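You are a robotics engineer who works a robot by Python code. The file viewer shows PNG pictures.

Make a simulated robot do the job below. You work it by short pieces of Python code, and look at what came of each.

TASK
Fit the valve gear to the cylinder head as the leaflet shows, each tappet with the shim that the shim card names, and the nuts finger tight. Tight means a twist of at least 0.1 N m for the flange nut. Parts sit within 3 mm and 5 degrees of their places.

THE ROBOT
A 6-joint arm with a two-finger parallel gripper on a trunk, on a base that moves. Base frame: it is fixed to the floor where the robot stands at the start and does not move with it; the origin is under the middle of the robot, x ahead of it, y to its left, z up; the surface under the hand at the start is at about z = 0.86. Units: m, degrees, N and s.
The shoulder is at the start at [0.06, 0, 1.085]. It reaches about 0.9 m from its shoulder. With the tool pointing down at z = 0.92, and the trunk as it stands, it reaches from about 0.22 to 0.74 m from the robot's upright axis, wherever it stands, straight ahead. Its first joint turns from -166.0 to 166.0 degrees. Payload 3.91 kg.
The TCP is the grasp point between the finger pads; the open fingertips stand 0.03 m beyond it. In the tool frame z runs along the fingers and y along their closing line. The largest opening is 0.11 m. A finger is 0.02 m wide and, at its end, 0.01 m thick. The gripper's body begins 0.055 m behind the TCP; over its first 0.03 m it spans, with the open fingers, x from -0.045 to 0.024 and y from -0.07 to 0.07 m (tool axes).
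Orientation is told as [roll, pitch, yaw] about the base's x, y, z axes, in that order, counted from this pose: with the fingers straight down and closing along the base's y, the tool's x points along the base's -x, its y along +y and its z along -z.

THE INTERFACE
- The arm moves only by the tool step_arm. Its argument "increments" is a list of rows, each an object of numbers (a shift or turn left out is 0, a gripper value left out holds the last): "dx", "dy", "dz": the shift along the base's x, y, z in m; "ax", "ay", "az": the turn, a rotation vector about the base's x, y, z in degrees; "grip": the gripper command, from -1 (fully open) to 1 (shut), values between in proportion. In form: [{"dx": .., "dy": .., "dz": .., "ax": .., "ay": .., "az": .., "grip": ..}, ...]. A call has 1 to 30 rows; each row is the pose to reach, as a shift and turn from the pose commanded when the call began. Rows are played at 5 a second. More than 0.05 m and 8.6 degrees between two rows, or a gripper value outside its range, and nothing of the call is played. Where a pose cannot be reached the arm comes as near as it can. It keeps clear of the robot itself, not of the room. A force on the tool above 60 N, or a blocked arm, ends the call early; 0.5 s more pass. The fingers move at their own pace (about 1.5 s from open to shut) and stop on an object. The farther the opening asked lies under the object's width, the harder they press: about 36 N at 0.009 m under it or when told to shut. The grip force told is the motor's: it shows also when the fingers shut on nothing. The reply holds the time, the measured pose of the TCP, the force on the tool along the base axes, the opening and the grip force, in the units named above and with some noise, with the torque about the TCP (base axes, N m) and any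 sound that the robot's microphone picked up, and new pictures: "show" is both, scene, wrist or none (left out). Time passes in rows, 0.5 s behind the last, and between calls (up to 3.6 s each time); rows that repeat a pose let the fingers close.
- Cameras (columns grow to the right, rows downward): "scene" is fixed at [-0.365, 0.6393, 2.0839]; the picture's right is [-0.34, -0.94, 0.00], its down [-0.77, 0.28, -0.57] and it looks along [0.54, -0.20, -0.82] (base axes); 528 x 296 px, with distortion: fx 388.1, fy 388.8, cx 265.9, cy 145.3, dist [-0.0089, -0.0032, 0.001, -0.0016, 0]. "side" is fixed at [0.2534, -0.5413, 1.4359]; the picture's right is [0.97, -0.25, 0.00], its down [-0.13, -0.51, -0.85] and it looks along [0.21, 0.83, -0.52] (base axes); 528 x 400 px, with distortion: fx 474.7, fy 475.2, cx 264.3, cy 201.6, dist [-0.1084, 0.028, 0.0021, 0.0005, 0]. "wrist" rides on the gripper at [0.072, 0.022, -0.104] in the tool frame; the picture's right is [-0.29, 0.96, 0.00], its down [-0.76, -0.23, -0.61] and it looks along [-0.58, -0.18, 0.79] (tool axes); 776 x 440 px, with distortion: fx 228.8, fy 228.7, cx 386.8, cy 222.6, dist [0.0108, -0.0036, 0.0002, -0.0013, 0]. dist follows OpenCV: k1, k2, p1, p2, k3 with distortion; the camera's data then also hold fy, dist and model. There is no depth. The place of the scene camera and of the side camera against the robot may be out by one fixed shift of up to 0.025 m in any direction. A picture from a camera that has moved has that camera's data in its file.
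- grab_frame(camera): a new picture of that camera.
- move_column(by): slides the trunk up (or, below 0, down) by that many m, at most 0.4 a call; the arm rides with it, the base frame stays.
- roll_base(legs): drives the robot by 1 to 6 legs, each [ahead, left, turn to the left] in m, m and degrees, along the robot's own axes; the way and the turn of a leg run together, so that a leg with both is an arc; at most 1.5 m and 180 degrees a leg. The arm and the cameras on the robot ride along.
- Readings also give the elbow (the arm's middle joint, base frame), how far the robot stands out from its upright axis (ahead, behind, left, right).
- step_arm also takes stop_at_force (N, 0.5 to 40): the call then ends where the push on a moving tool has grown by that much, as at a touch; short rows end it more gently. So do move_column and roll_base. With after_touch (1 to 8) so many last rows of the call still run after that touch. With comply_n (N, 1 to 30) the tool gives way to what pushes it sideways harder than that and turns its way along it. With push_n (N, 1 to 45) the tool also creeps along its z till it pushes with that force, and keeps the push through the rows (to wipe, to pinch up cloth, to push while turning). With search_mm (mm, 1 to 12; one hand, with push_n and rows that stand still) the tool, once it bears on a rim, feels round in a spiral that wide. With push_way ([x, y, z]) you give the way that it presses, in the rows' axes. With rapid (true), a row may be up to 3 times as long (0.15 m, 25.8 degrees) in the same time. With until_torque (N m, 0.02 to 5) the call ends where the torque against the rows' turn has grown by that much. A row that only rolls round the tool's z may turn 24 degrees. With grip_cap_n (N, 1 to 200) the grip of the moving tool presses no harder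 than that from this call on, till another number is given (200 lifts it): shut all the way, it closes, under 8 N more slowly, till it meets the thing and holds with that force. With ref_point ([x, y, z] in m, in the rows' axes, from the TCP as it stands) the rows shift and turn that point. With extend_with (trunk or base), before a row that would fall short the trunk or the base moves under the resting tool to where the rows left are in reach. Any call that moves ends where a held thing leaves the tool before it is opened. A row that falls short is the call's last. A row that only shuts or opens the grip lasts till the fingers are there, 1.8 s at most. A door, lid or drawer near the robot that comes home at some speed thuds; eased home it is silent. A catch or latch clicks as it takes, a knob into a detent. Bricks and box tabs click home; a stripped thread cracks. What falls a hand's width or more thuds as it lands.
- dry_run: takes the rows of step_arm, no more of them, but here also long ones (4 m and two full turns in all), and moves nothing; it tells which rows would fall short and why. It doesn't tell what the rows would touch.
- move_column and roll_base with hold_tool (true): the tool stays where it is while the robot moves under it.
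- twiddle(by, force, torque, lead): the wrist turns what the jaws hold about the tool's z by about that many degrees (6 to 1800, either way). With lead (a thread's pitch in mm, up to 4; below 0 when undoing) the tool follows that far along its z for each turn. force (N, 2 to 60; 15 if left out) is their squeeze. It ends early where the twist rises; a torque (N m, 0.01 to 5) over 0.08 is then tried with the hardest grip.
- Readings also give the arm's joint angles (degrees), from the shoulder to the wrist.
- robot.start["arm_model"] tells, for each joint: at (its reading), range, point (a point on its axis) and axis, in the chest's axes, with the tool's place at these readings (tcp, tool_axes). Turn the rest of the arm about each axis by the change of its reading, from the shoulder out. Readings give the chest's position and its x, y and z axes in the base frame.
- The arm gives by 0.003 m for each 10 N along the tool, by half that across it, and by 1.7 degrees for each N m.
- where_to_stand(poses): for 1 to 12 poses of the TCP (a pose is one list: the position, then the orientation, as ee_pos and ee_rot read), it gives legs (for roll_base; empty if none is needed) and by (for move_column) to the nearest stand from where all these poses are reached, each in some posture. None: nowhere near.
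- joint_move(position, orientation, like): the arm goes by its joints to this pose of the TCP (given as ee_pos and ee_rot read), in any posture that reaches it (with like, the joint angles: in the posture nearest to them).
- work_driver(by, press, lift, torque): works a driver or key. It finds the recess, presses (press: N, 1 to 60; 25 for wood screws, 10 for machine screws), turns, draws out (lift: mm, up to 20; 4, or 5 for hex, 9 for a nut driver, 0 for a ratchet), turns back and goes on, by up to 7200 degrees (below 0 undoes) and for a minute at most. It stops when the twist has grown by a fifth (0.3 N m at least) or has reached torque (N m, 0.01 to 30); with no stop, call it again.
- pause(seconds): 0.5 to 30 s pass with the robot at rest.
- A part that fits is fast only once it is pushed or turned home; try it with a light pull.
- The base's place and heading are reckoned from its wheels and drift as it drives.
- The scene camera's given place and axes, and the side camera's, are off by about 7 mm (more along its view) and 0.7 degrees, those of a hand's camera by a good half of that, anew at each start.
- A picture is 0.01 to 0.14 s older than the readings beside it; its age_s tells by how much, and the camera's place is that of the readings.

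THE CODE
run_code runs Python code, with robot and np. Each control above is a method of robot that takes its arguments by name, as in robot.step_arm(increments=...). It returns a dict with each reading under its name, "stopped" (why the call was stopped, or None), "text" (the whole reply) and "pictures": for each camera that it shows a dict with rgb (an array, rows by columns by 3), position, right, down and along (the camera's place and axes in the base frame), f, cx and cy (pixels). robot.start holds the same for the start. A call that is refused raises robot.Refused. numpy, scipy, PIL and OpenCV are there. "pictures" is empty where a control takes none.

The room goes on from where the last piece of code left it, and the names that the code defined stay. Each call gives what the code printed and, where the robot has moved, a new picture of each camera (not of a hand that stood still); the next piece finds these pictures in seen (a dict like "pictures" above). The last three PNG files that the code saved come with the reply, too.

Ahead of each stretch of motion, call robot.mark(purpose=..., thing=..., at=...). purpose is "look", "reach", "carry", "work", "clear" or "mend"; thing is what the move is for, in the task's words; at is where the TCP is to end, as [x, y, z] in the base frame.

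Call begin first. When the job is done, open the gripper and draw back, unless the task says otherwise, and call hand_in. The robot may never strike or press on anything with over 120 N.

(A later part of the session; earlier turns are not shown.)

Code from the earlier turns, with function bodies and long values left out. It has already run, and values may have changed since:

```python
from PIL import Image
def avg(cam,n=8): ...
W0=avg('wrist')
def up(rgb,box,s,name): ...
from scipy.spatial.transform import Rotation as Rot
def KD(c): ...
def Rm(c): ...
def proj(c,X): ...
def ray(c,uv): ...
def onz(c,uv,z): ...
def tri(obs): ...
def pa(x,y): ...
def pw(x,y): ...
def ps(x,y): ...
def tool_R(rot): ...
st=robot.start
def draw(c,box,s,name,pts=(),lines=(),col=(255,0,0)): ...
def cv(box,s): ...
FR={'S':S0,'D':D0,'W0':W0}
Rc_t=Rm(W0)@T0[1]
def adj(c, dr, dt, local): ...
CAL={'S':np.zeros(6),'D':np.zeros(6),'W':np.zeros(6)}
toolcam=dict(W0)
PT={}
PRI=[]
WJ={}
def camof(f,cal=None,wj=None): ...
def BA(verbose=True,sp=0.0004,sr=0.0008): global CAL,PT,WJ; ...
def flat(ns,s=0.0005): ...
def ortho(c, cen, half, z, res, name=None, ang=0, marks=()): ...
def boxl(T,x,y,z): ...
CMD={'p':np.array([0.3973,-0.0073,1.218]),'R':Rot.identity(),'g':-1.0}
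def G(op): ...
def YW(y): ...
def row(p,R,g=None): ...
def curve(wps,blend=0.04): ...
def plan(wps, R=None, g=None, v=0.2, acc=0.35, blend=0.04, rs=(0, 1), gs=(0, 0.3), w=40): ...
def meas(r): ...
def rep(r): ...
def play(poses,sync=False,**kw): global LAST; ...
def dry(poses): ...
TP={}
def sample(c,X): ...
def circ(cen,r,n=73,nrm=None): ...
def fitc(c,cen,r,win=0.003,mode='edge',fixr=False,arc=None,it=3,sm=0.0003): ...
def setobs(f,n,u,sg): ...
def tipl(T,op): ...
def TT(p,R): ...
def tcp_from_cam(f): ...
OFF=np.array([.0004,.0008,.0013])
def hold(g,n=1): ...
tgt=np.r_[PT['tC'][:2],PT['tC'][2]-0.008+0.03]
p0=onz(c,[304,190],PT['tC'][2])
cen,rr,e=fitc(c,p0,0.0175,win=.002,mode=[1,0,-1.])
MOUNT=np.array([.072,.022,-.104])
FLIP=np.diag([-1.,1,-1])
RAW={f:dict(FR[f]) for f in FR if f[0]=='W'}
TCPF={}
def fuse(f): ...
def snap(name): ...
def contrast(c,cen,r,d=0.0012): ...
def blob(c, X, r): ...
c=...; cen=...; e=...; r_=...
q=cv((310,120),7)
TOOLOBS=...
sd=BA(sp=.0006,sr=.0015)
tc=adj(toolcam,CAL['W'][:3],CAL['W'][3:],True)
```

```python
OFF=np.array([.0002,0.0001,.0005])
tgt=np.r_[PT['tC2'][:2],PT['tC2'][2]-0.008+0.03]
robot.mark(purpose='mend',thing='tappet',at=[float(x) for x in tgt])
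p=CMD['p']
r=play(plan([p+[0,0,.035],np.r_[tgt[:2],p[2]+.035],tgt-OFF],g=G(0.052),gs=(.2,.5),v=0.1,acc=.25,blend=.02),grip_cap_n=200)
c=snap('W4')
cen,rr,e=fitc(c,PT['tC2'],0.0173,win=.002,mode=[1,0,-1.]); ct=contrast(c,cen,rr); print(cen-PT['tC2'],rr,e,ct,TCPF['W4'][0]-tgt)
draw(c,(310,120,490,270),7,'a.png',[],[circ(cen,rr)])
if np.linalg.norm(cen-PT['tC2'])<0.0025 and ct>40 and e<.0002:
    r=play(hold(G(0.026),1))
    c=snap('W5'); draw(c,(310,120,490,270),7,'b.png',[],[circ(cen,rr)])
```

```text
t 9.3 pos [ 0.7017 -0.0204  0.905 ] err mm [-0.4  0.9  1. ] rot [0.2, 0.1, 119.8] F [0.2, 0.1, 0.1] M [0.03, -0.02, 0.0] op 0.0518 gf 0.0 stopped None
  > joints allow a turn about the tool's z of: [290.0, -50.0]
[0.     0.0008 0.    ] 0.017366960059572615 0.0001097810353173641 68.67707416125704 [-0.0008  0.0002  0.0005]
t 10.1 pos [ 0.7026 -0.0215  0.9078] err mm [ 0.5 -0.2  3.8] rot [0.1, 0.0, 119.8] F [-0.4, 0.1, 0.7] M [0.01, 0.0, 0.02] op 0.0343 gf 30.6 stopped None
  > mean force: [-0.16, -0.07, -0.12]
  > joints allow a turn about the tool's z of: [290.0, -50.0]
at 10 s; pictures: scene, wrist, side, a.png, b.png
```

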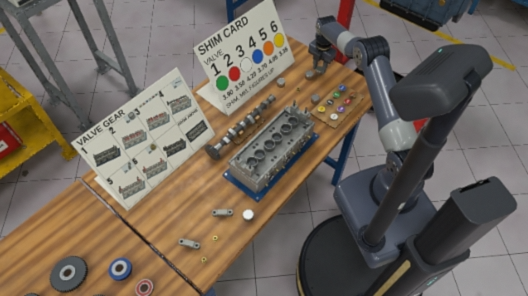

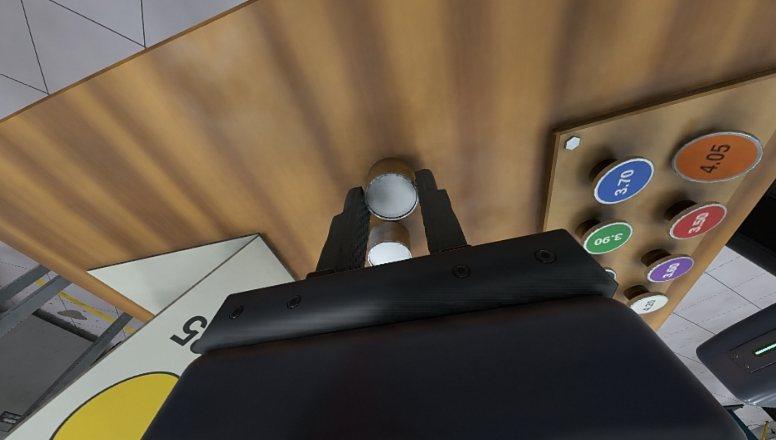

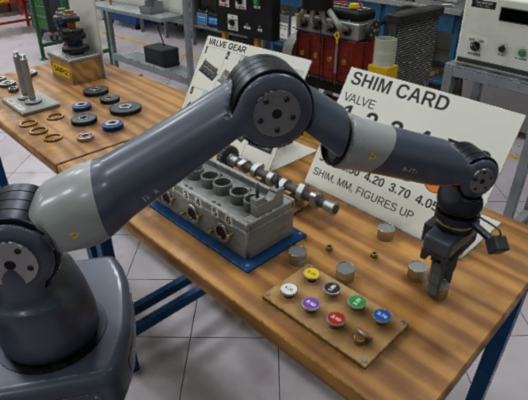

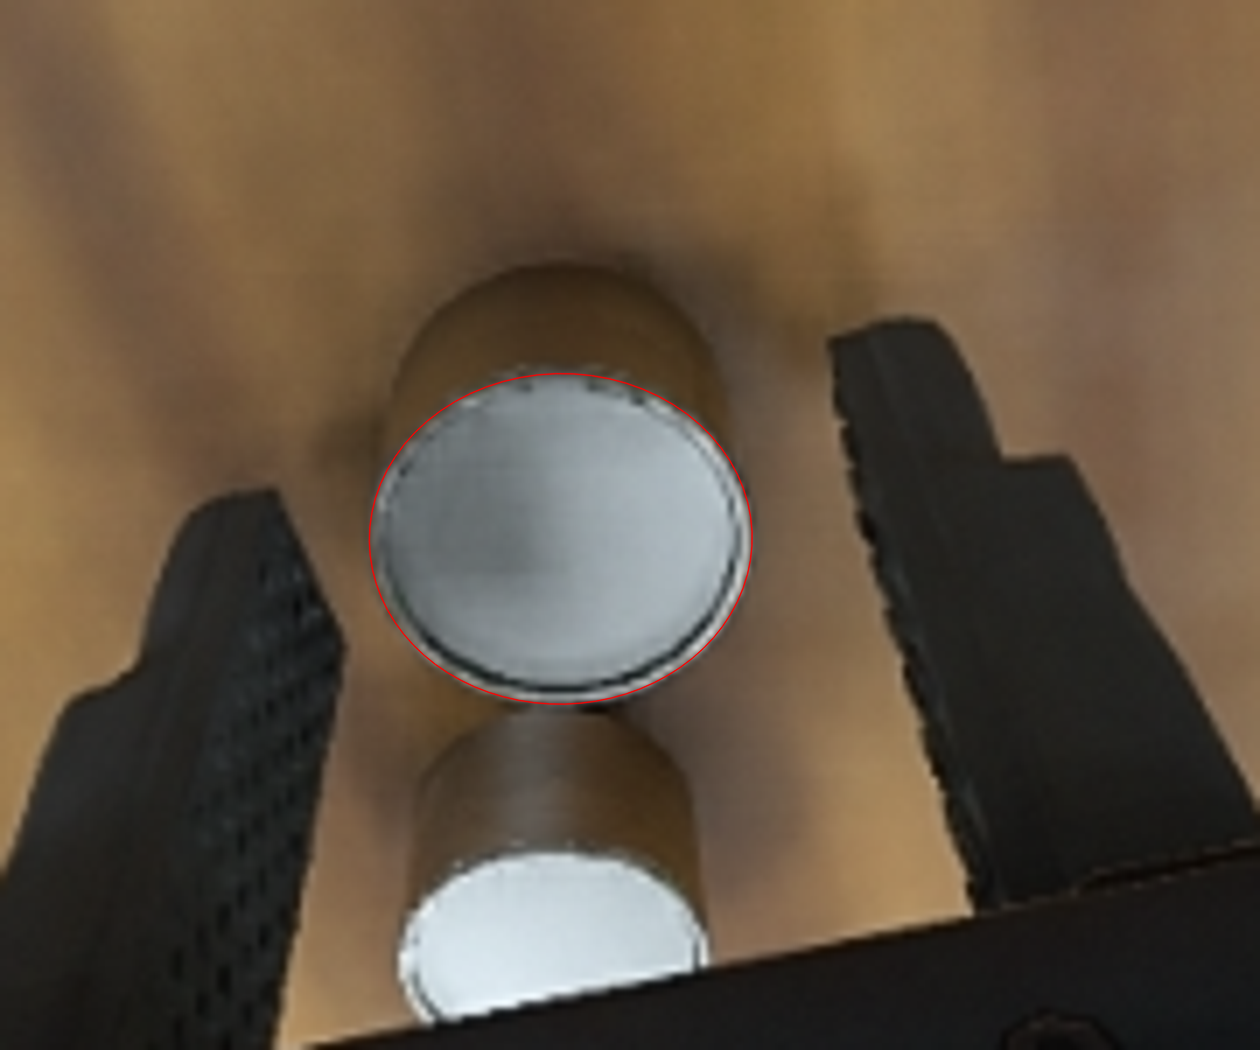

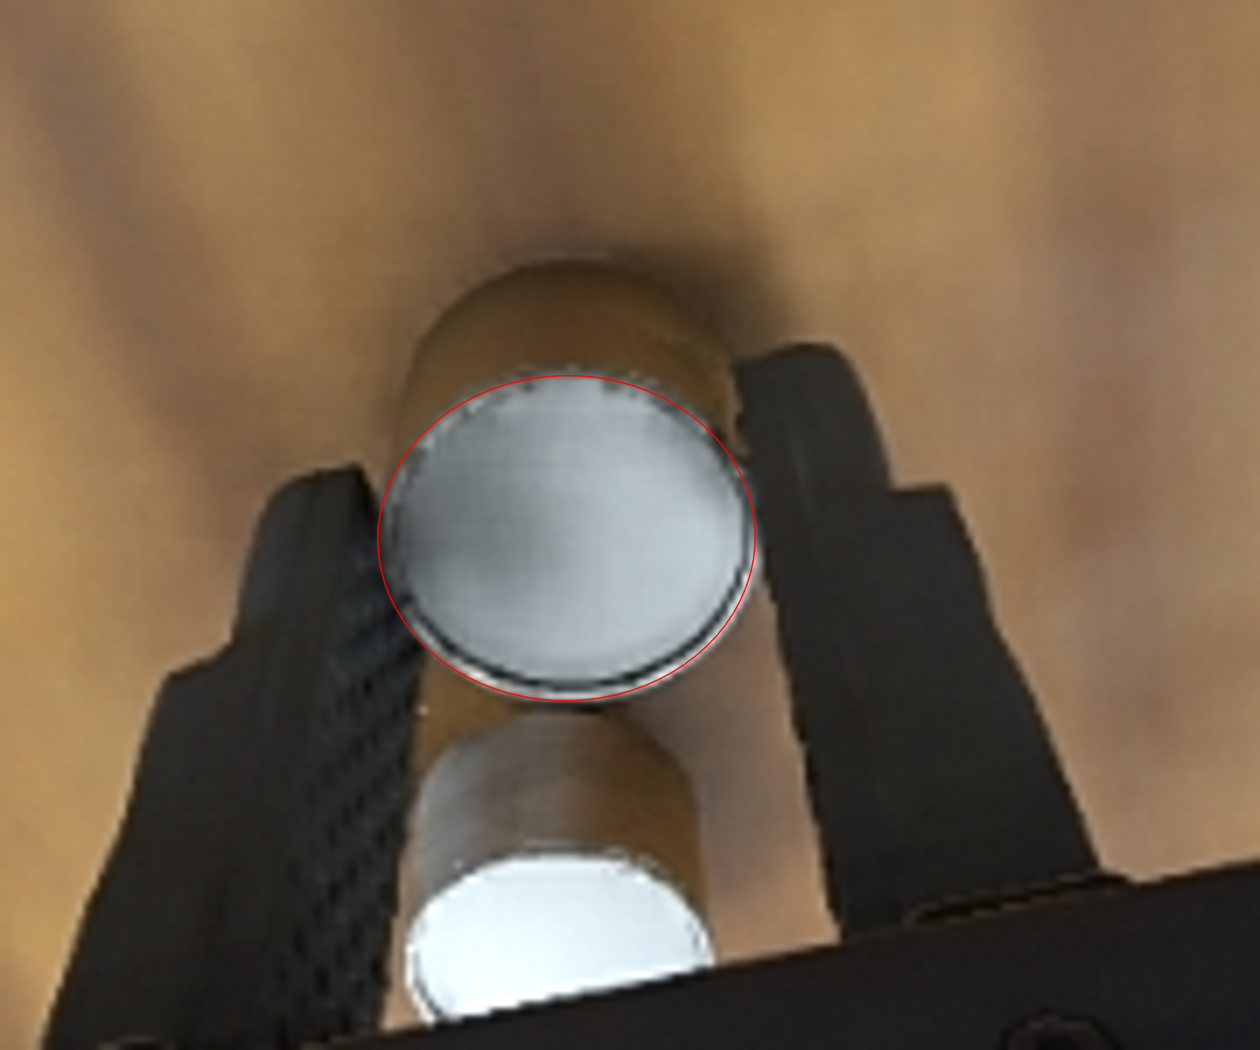

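```python
def camat(rgb,p,R):
    Rt=R.as_matrix()@FLIP; q=dict(W0); q['rgb']=rgb; q['position']=np.array(p)+Rt@MOUNT; q['right'],q['down'],q['along']=Rc_t@Rt.T
    return adj(q,CAL['W'][:3],CAL['W'][3:],True)
def inhand(rgb,r0,z0,mode='fall',arc=None,win=.0015,R=None):
    # centre of a held disc relative to the TCP (base axes at the hand's yaw), z from its known radius
    c=camat(rgb,[0,0,0],R or CMD['R']); cen,r,e=fitc(c,[0,0,z0],r0,win=win,mode=mode,arc=arc)
    return cen,r,e,c['position']+(cen-c['position'])*r0/r
print(inhand(FR['W5']['rgb'],.01735,-.022,mode='fall',arc=[(60,170),(240,350)]))
print(inhand(FR['W4']['rgb'],.01735,-.022,mode=[1,0,-1.]))
b=PT['bore1']; p=CMD['p']
robot.mark(purpose='carry',thing='tappet',at=[float(b[0]),float(b[1]),0.988])
ps_=plan([np.r_[p[:2],1.0],[.58,.10,1.11],[b[0]+.01,b[1]-.015,1.11],[b[0],b[1],1.07]],v=.22,blend=[.06,.08,.04]); print(len(ps_)); dry(ps_)
r=play(ps_)
c=snap('W6'); print(r['joint angles'])
draw(c,(0,0,776,300),2,'a.png',[],[circ(PT['bore%d'%i],.019) for i in range(1,7)])
```

```text
(array([ 0.0001,  0.0001, -0.022 ]), np.float64(0.01713016034934206), np.float64(9.87671536468275e-05), array([-0.0001,  0.0011, -0.0236]))
(array([ 0.001 ,  0.0003, -0.022 ]), np.float64(0.017313784328490657), np.float64(0.00010491236917119402), array([ 0.0009,  0.0005, -0.0223]))
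20
every row is in reach
t 15.2 pos [0.3112 0.4198 1.0716] err mm [ 0.3 -0.6  1.6] rot [0.0, 0.0, 119.8] F [-0.3, 0.5, -1.8] M [0.02, -0.03, 0.0] op 0.0343 gf 30.3 stopped None
  > joints allow a turn about the tool's z of: [230.0, -110.0]
[-59.0, 33.4, 0.0, 73.6, 0.0, 72.9, -60.8]
at 15 s; pictures: scene, wrist, side, a.png
```

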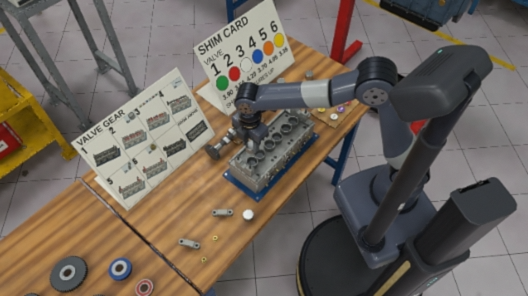

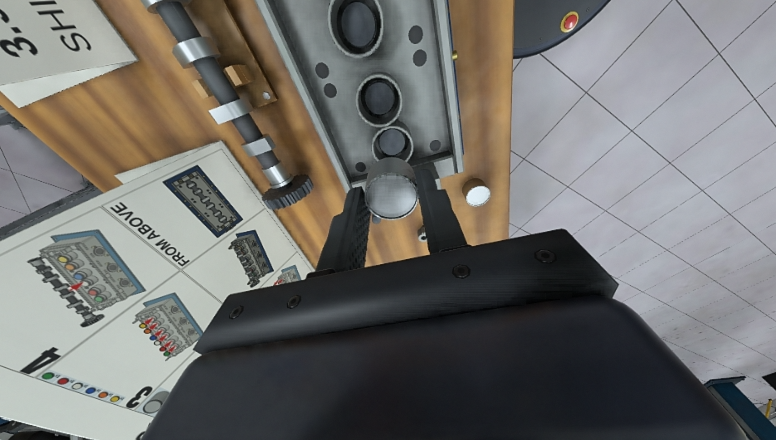

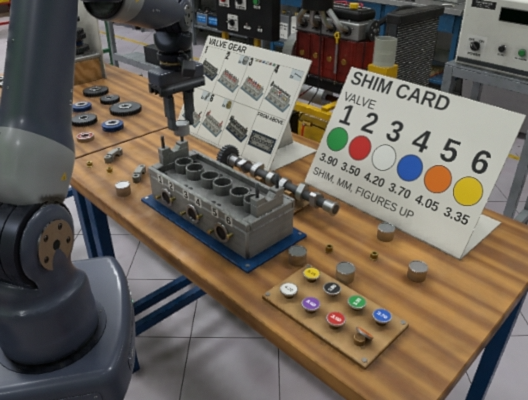

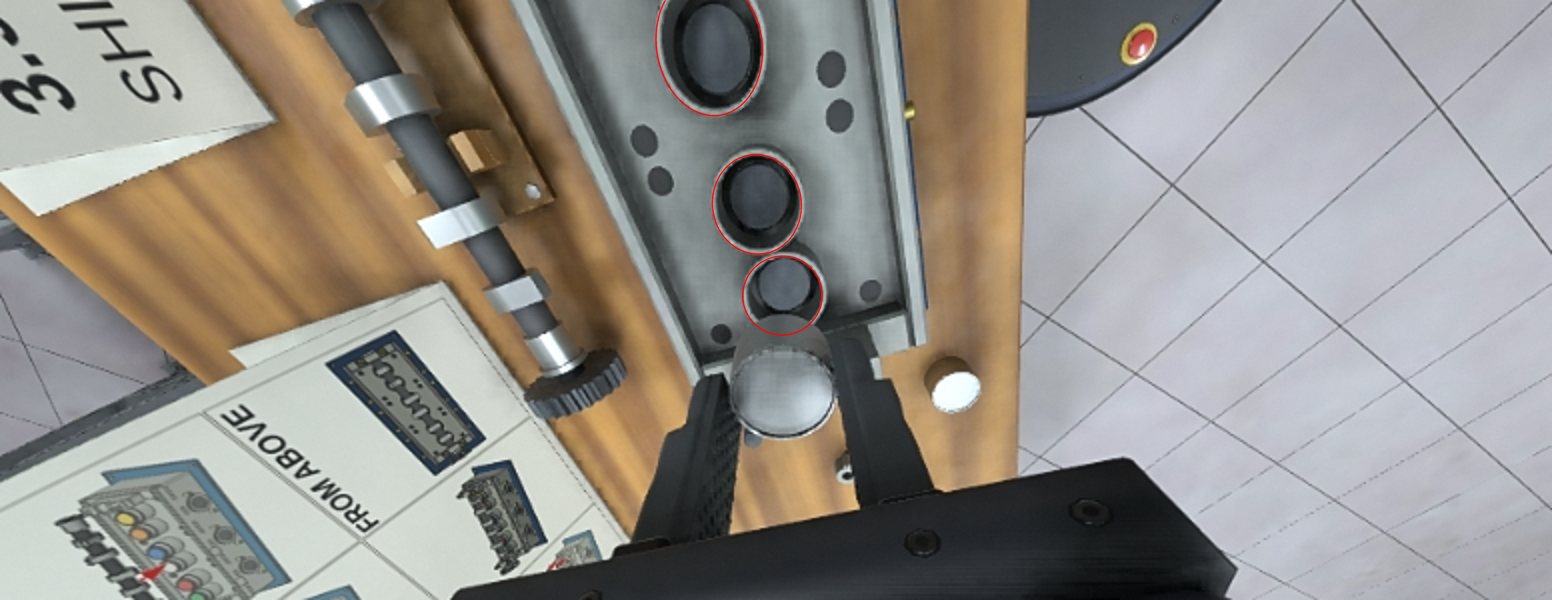

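```python
c=camof('W6'); L=[]
for n,arc in (('bore1',[(-185,65)]),('bore2',None),('bore3',[(-20,240)])):
    cen,r_,e=fitc(c,PT[n]+[0,-.001,0],0.0188,win=.003,mode='ridge',arc=arc); print(n,(cen-PT[n])*1e3,r_,e); L.append(circ(cen,r_)); setobs('W6',n,proj(c,cen),.2)
c0=camof('W0')
for n,arc in (('bore4',[(-130,100)]),('bore5',None),('bore6',None)):
    cen,r_,e=fitc(c0,PT[n],0.0188,win=.002,mode='ridge',arc=arc); print(n,(cen-PT[n])*1e3,r_,e); setobs('W0',n,proj(c0,cen),.25)
c0=camof('D')
for n in ['bore%d'%i for i in range(1,6)]:
    cen,r_,e=fitc(c0,PT[n],0.0188,win=.003,mode='ridge',sm=.0006); print('D',n,(cen-PT[n])*1e3,r_,e)
draw(c,(300,0,480,230),5,'a.png',[],L)
im=Image.fromarray(c['rgb'][140:440,0:320]).resize((1280,1200),Image.BICUBIC).rotate(135,Image.BICUBIC,expand=True); im.save('b.png')
draw(c,(60,0,330,220),5,'c.png')
```

```text
bore1 [-0.9503 -0.8858  0.    ] 0.018953964104637983 0.00010782541631646457
bore2 [-0.2789 -0.8892  0.    ] 0.0188976128356369 0.00013022051756413788
bore3 [-0.6067 -1.0805  0.    ] 0.018872338018052572 9.653839205292389e-05
bore4 [1.5226 0.5694 0.    ] 0.01911490146302746 0.000164656889451933
bore5 [ 1.0868 -0.154   0.    ] 0.019075955408987953 0.00017307996816747897
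bore6 [ 1.291 -0.068  0.   ] 0.018992178029433617 0.00022572525259517107
D bore1 [ 0.1252 -0.6198  0.    ] 0.019305615525826766 0.00033837720809045497
D bore2 [ 0.4747 -1.1894  0.    ] 0.019329718191138694 0.0003199684876163787
D bore3 [ 0.8   -0.146  0.   ] 0.019373365281126587 0.00032306094621975534
D bore4 [1.2388 0.3442 0.    ] 0.019265508467924006 0.0002646156639056691
D bore5 [ 0.7095 -0.3472  0.    ] 0.018933087636021927 0.0002861301731672597
at 15 s; pictures: a.png, b.png, c.png
```

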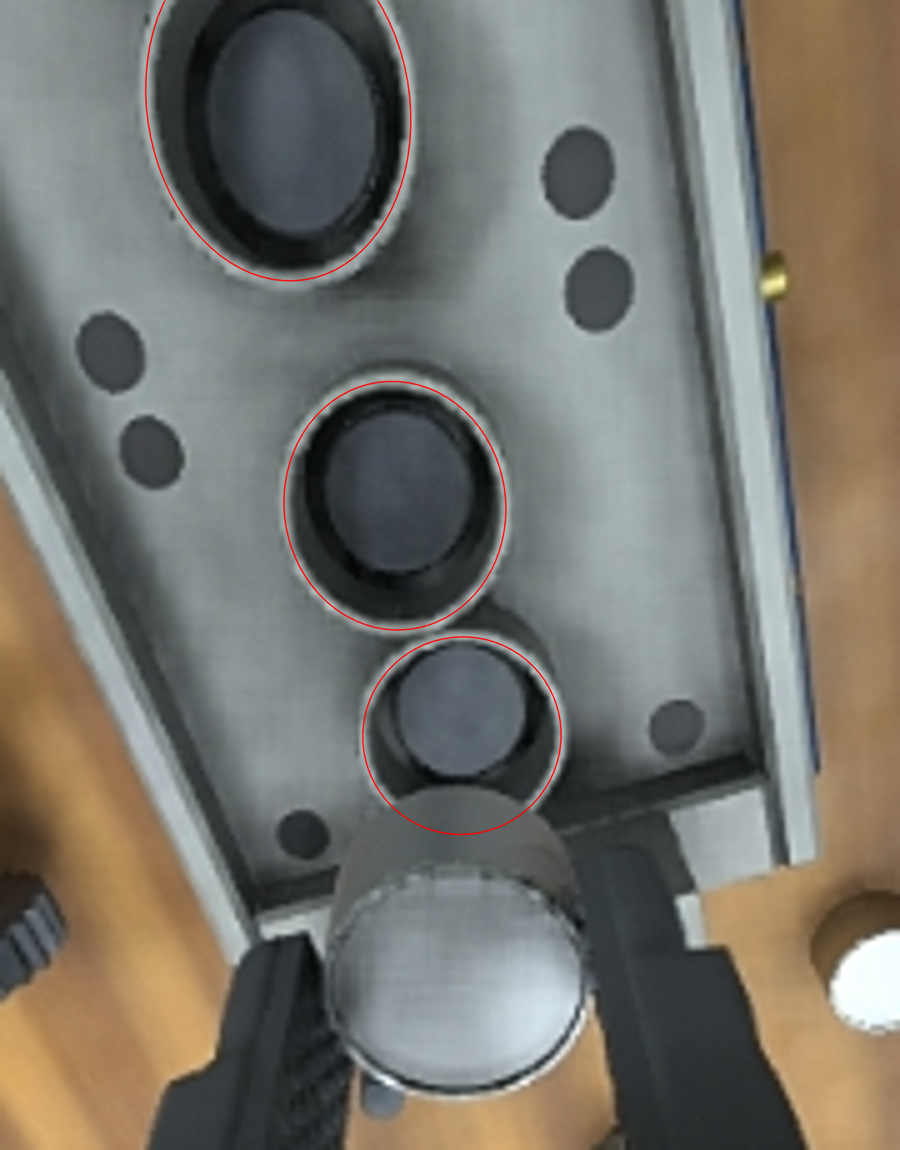

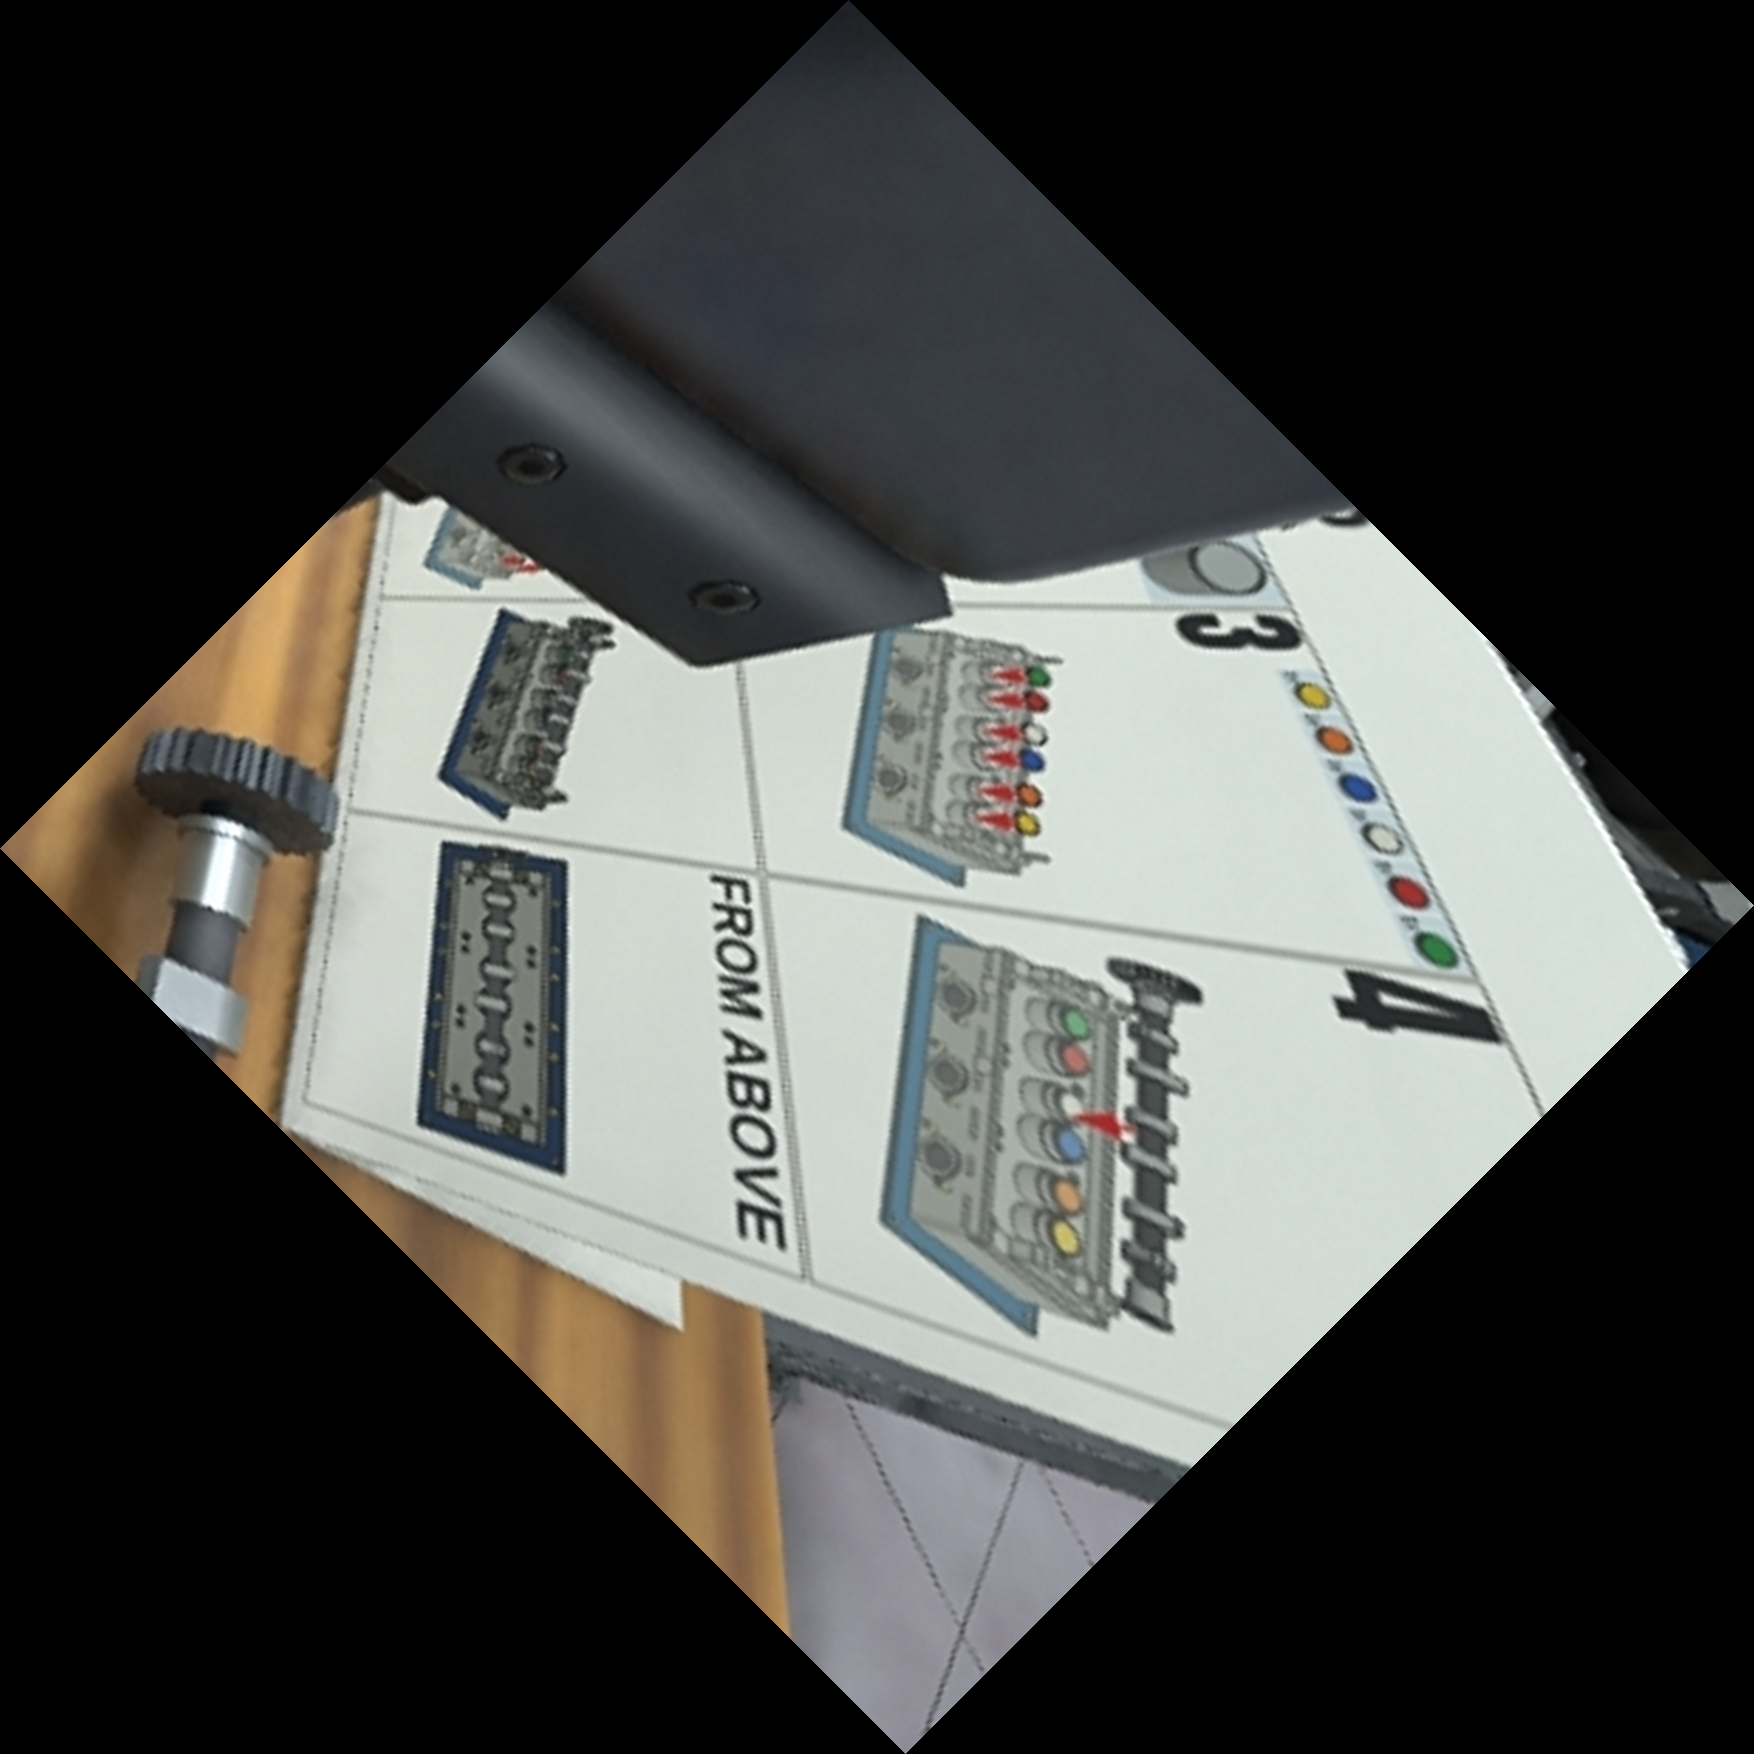

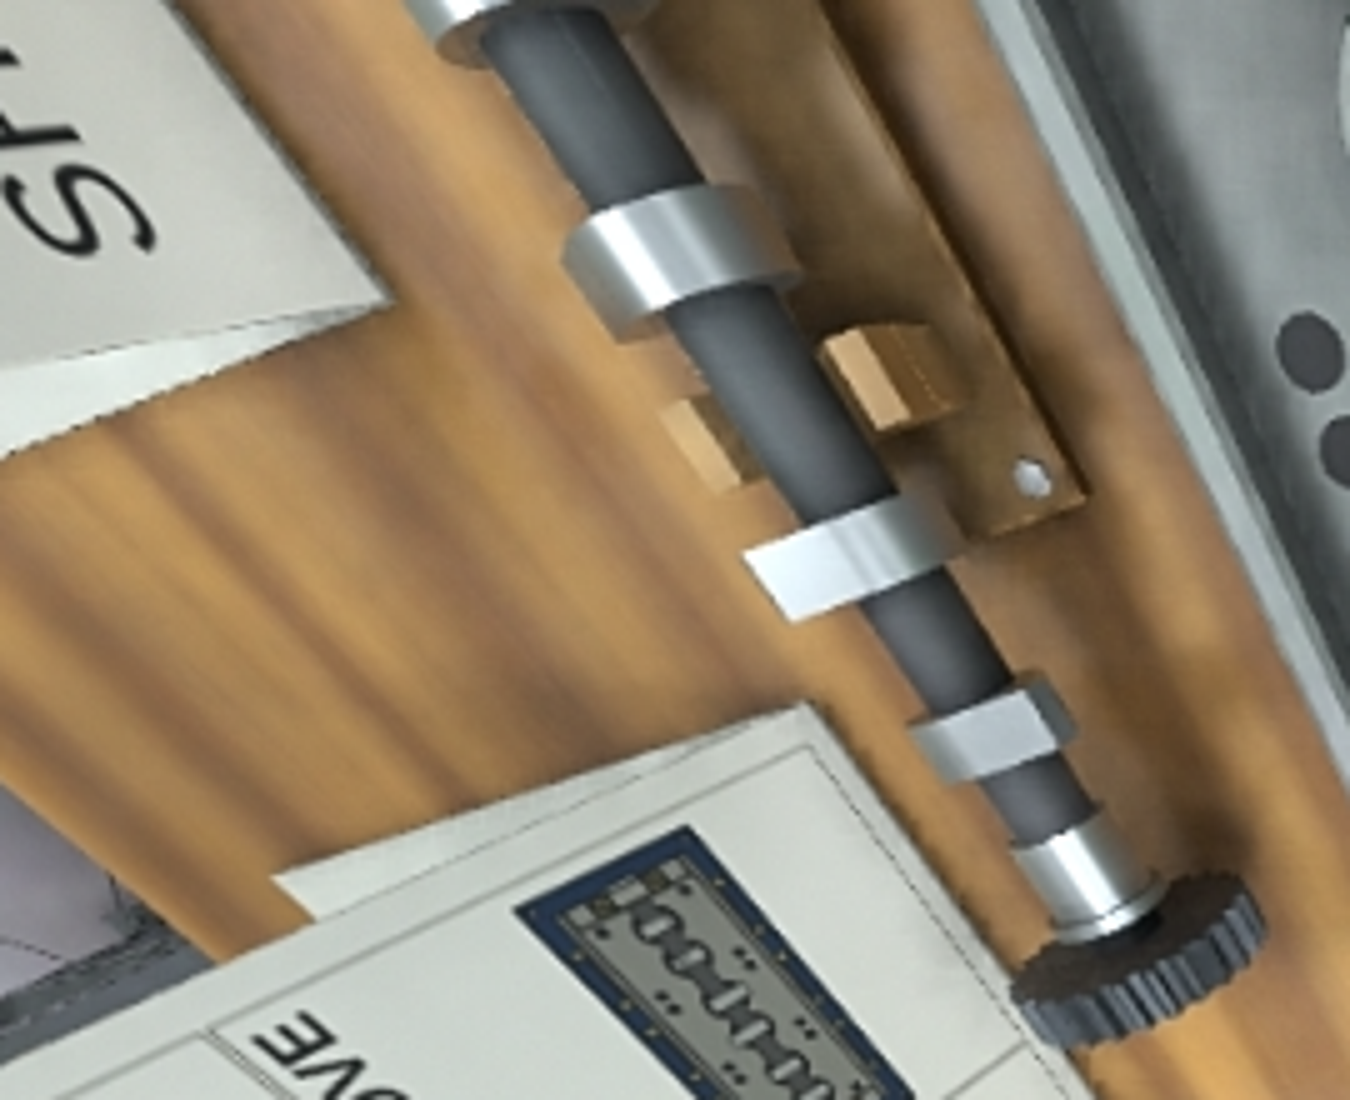

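```python
OFF=np.array([.0002,.0001,.0009])
def fuse(f,usecmd=True):
    c=RAW[f]; Rt=Rm(c).T@Rc_t; p1=c['position']-Rt@MOUNT; R1=Rot.from_matrix(Rt@FLIP)
    p2,R2=TP[f][2]; p=(p1+p2)/2; R=Rot.concatenate([R1,R2]).mean()
    if usecmd and f!='W0' and np.linalg.norm(p-TP[f][0])<.004:
        w=np.array([.45,.45,.7]); p=(1-w)*p+w*(TP[f][0]+OFF)
    TCPF[f]=(p,R); Rt=R.as_matrix()@FLIP; q=dict(c); q['position']=p+Rt@MOUNT; q['right'],q['down'],q['along']=Rc_t@Rt.T; FR[f]=q
for f in RAW: fuse(f)
def borepri(D):
    B=np.array([D['bore%d'%i][:2] for i in range(1,7)]); u=(B[5]-B[0]); u/=np.linalg.norm(u); n=np.array([-u[1],u[0]])
    l=(B-B.mean(0))@n; d=np.diff(B@u)
    return np.r_[l,d[0]-d[2],d[2]-d[4],d[1]-d[3]]/0.00008
PRI.append(borepri)
c=camof('W6'); q=cv((60,0),5); setobs('W6','cardL',q(395,303),.6); setobs('W6','leafR',q(806,704),.6)
cen,r_,e=fitc(c,onz(c,[478,196],.8825),0.0174,win=.003,mode=[1,0,-1.]); print('tF',cen,r_,e); setobs('W6','tF',proj(c,cen),.25)
c0=camof('D'); cen2,r_,e=fitc(c0,cen,0.0175,win=.004,mode=[1,0,-1.],sm=.0008); print(cen2,r_,e); setobs('D','tF',proj(c0,cen2),.3)
c0=camof('S'); cen2,r_,e=fitc(c0,cen,0.0175,win=.004,mode=[1,0,-1.],sm=.0008); print(cen2,r_,e); setobs('S','tF',proj(c0,cen2),.3)
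PRI[2]=flat(['tA','tB','tC','tD','tE','tC2','tF'],.0002)
sd=BA(sp=.0005,sr=.0013)
for n in PT:
    if n[:2] in('bo','tF','st'): print(n,PT[n],sd[n]*1e3)
B=np.array([PT['bore%d'%i] for i in range(1,7)]); print(np.linalg.norm(np.diff(B,axis=0),axis=1),np.degrees(np.arctan2(*(B[0]-B[5])[[1,0]])))
ih=inhand(FR['W6']['rgb'],.01735,-.022,mode='fall',arc=[(70,170)]); print(ih)
b=PT['bore1']
r=play(plan([np.r_[b[:2]-[.0001,.0003],1.011]-OFF],v=.1,acc=.25))
c=snap('W7')
draw(c,(290,0,490,240),5,'a.png',[],[circ(PT['bore%d'%i],.019) for i in range(1,4)]+[circ(TCPF['W7'][0]+[.0001,.0003,-.0223-h],.01735) for h in(0,.026)])
up(c['rgb'],(290,0,490,240),5,'b.png')
```

```text
tF [0.1634 0.4849 0.8825] 0.017441316622418882 0.00020451967802104232
[0.1642 0.4852 0.8825] 0.018208281807202492 0.0004120662980555671
[0.1621 0.4869 0.8825] 0.01883321901409983 0.000382944172510509
cost 25.796915012271505 324
S [-0.3455  0.5329 -0.107 ] [ -0.249  -12.8555 -11.0796] sd [0.2088 0.2088 0.144 ] [4.2693 4.8325 5.8336]
D [-0.0487 -0.1829  0.0679] [-2.1784 -9.1433 -2.0836] sd [0.1131 0.0896 0.073 ] [1.3184 1.3238 1.2856]
W [ 0.0712 -0.187  -0.5213] [-2.2299 -1.1044  0.3719] sd [0.1108 0.0931 0.0799] [0.3948 0.4591 0.7715]
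D rms 0.19 [] 
S rms 0.34 [] 
W0 rms 0.15 [] [ 0.   0.2 -0. ]
W1 rms 0.16 [] [ 0.   0.1 -0.3]
W2 rms 0.10 [] [ 0.1 -0.2  0.1]
W3 rms 0.11 [] [-0.2  0.  -0.2]
Dn rms 0.11 [] 
W6 rms 0.15 [] [ 0.  -0.1  0.5]
bore1 [0.31   0.42   0.9563] [0.5919 0.7398 0.9811]
bore2 [0.3305 0.3847 0.9562] [0.5352 0.6742 1.0235]
bore3 [0.3573 0.3387 0.9563] [0.4827 0.6017 1.0003]
bore4 [0.3778 0.3033 0.9564] [0.4609 0.5781 0.9427]
bore5 [0.4046 0.2574 0.9564] [0.463  0.5486 0.9544]
bore6 [0.4251 0.222  0.9564] [0.4845 0.5786 1.0151]
st6f [0.4667 0.2032 1.013 ] [0.8591 1.093  1.5065]
st6n [0.4211 0.1755 1.0147] [0.7173 0.9673 1.3917]
tF [0.1632 0.4851 0.882 ] [0.9038 0.9361 0.9014]
[0.0409 0.0532 0.0409 0.0532 0.0409] 120.17746523157429
(array([ 0.    ,  0.0002, -0.022 ]), np.float64(0.01719922668295032), np.float64(5.851547745603855e-05), array([-0.0001,  0.0009, -0.0231]))
t 16.5 pos [0.3094 0.4199 1.0105] err mm [-0.3  0.3  0.4] rot [0.1, 0.1, 119.8] F [-0.5, 0.2, -0.4] M [-0.02, 0.02, 0.0] op 0.0343 gf 30.5 stopped None
  > joints allow a turn about the tool's z of: [230.0, -110.0]
at 17 s; pictures: scene, wrist, side, a.png, b.png
```

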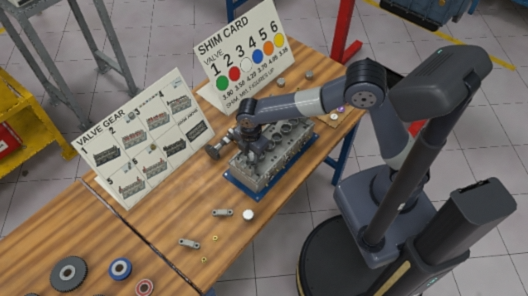

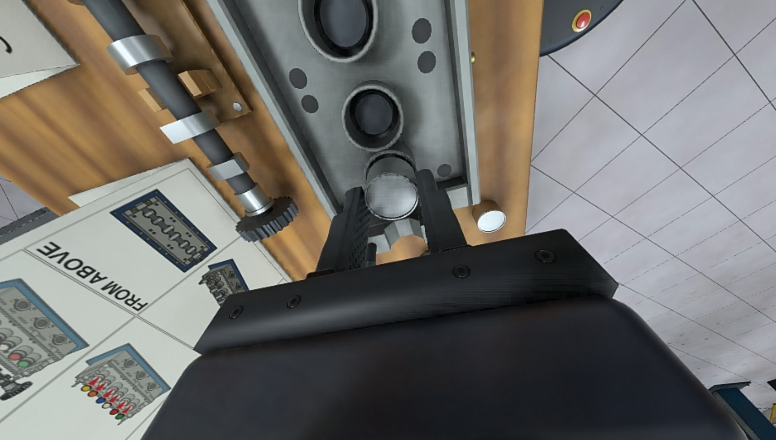

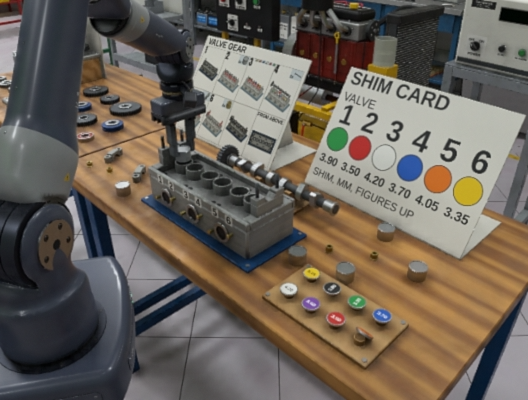

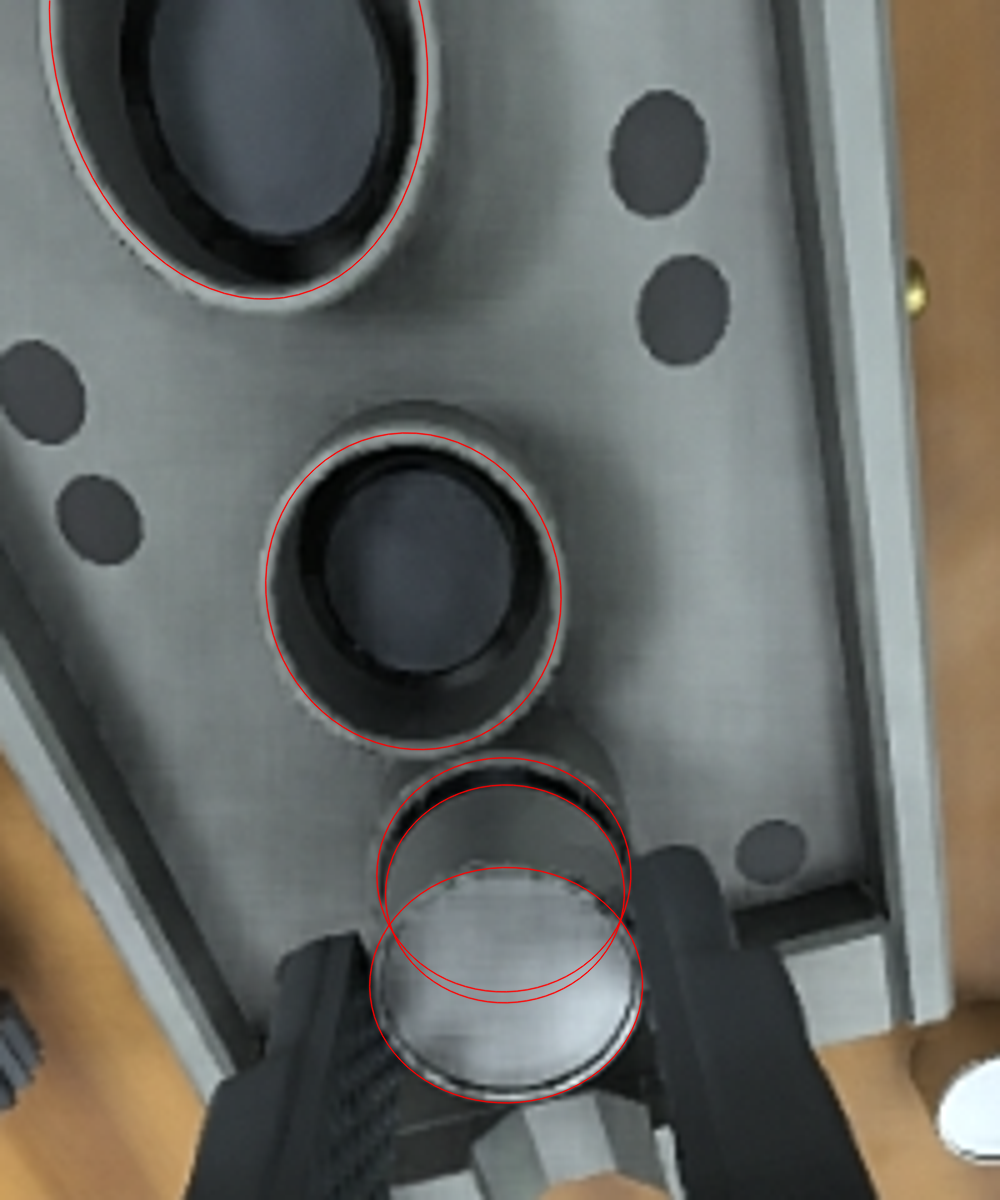

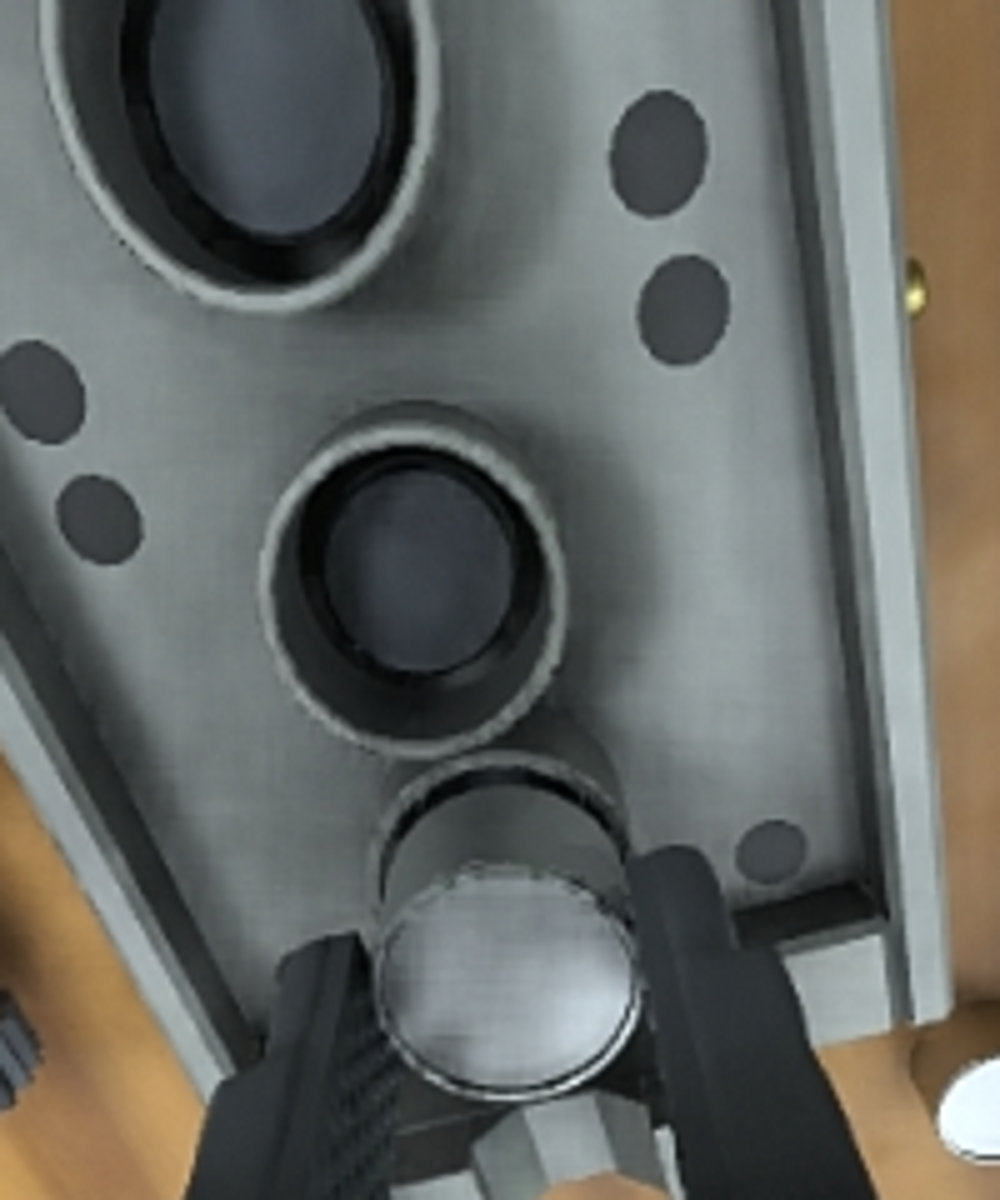

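```python
c=camof('W7'); ds=[]
for n,arc in (('bore1',[(-150,0)]),('bore2',None),('bore3',[(20,220)])):
    cen,r_,e=fitc(c,PT[n],0.0189,win=.0015,mode='ridge',arc=arc,fixr=(n=='bore1')); print(n,(cen-PT[n])*1e3,r_,e); setobs('W7',n,proj(c,cen),.2 if n!='bore1' else .4)
    print('   inner',fitc(c,cen,.018,win=.001,mode='rise',arc=arc)[1:])
sd=BA(verbose=False,sp=.0005,sr=.0013)
def tcpw(f): return TCPF[f][0]+(WJ[f][3:] if f in WJ else 0)
print(PT['bore1'],tcpw('W7'),WJ['W7'],CAL['W'])
c=camof('W7'); cen,r_,e=fitc(c,tcpw('W7')+[0,0,-.0226],.0173,mode='fall',arc=[(70,170)],win=.001,fixr=True); print('top',cen-PT['bore1'],e)
cen2,r_,e=fitc(c,tcpw('W7')+[0,0,-.0486],.0173,mode='fall',arc=[(-140,-10)],win=.001,fixr=True); print('bottom',cen2-PT['bore1'],e)
```

```text
bore1 [0.1627 0.4794 0.    ] 0.0189 0.00010587800670866163
   inner (np.float64(0.01883425522810392), np.float64(0.0001282960366387379))
bore2 [0.0876 0.4188 0.    ] 0.0190129672480517 9.419017265033163e-05
   inner (np.float64(0.017965182371473893), np.float64(0.00012051068680432784))
bore3 [0.1366 0.2824 0.    ] 0.019007017723121383 5.343338893773475e-05
   inner (np.float64(0.018122806949371524), np.float64(9.265974584127888e-05))
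[0.3101 0.4202 0.9563] [0.3098 0.4194 1.0107] [ 0.0002  0.0001 -0.     -0.     -0.0001 -0.0001] [ 0.0012 -0.0033 -0.0089 -0.0022 -0.0011  0.0004]
top [-0.0004 -0.0005  0.0318] 7.016787312968153e-05
bottom [-0.0004 -0.0005  0.0058] 5.060298857965419e-05
at 17 s; pictures: none, as the robot has not moved
```

```python
p=CMD['p']+[.0004,.0005,0]
zin=0.9563+0.03+0.001-OFF[2]
r=play(plan([np.r_[p[:2],p[2]-.003],np.r_[p[:2],zin]],v=.025,acc=.1,blend=.001),stop_at_force=6)
c=snap('W8'); up(c['rgb'],(290,60,490,260),5,'a.png')
```

```text
t 18.7 pos [0.3092 0.4218 0.99  ] err mm [-0.9  1.7  3.6] rot [0.0, 0.1, 119.8] F [-0.2, -1.3, 0.0] M [-0.03, 0.03, 0.02] op 0.0343 gf 30.2 stopped stopped in row 7: the force on the tool changed by as much as was asked; the commanded pose now lies on the row's line, as far along as the tool got
  > joints allow a turn about the tool's z of: [230.0, -110.0]
  > stopped in row 7: the force on the tool changed by as much as was asked; the commanded pose now lies on the row's line, as far along as the tool got
at 19 s; pictures: scene, wrist, side, a.png
```

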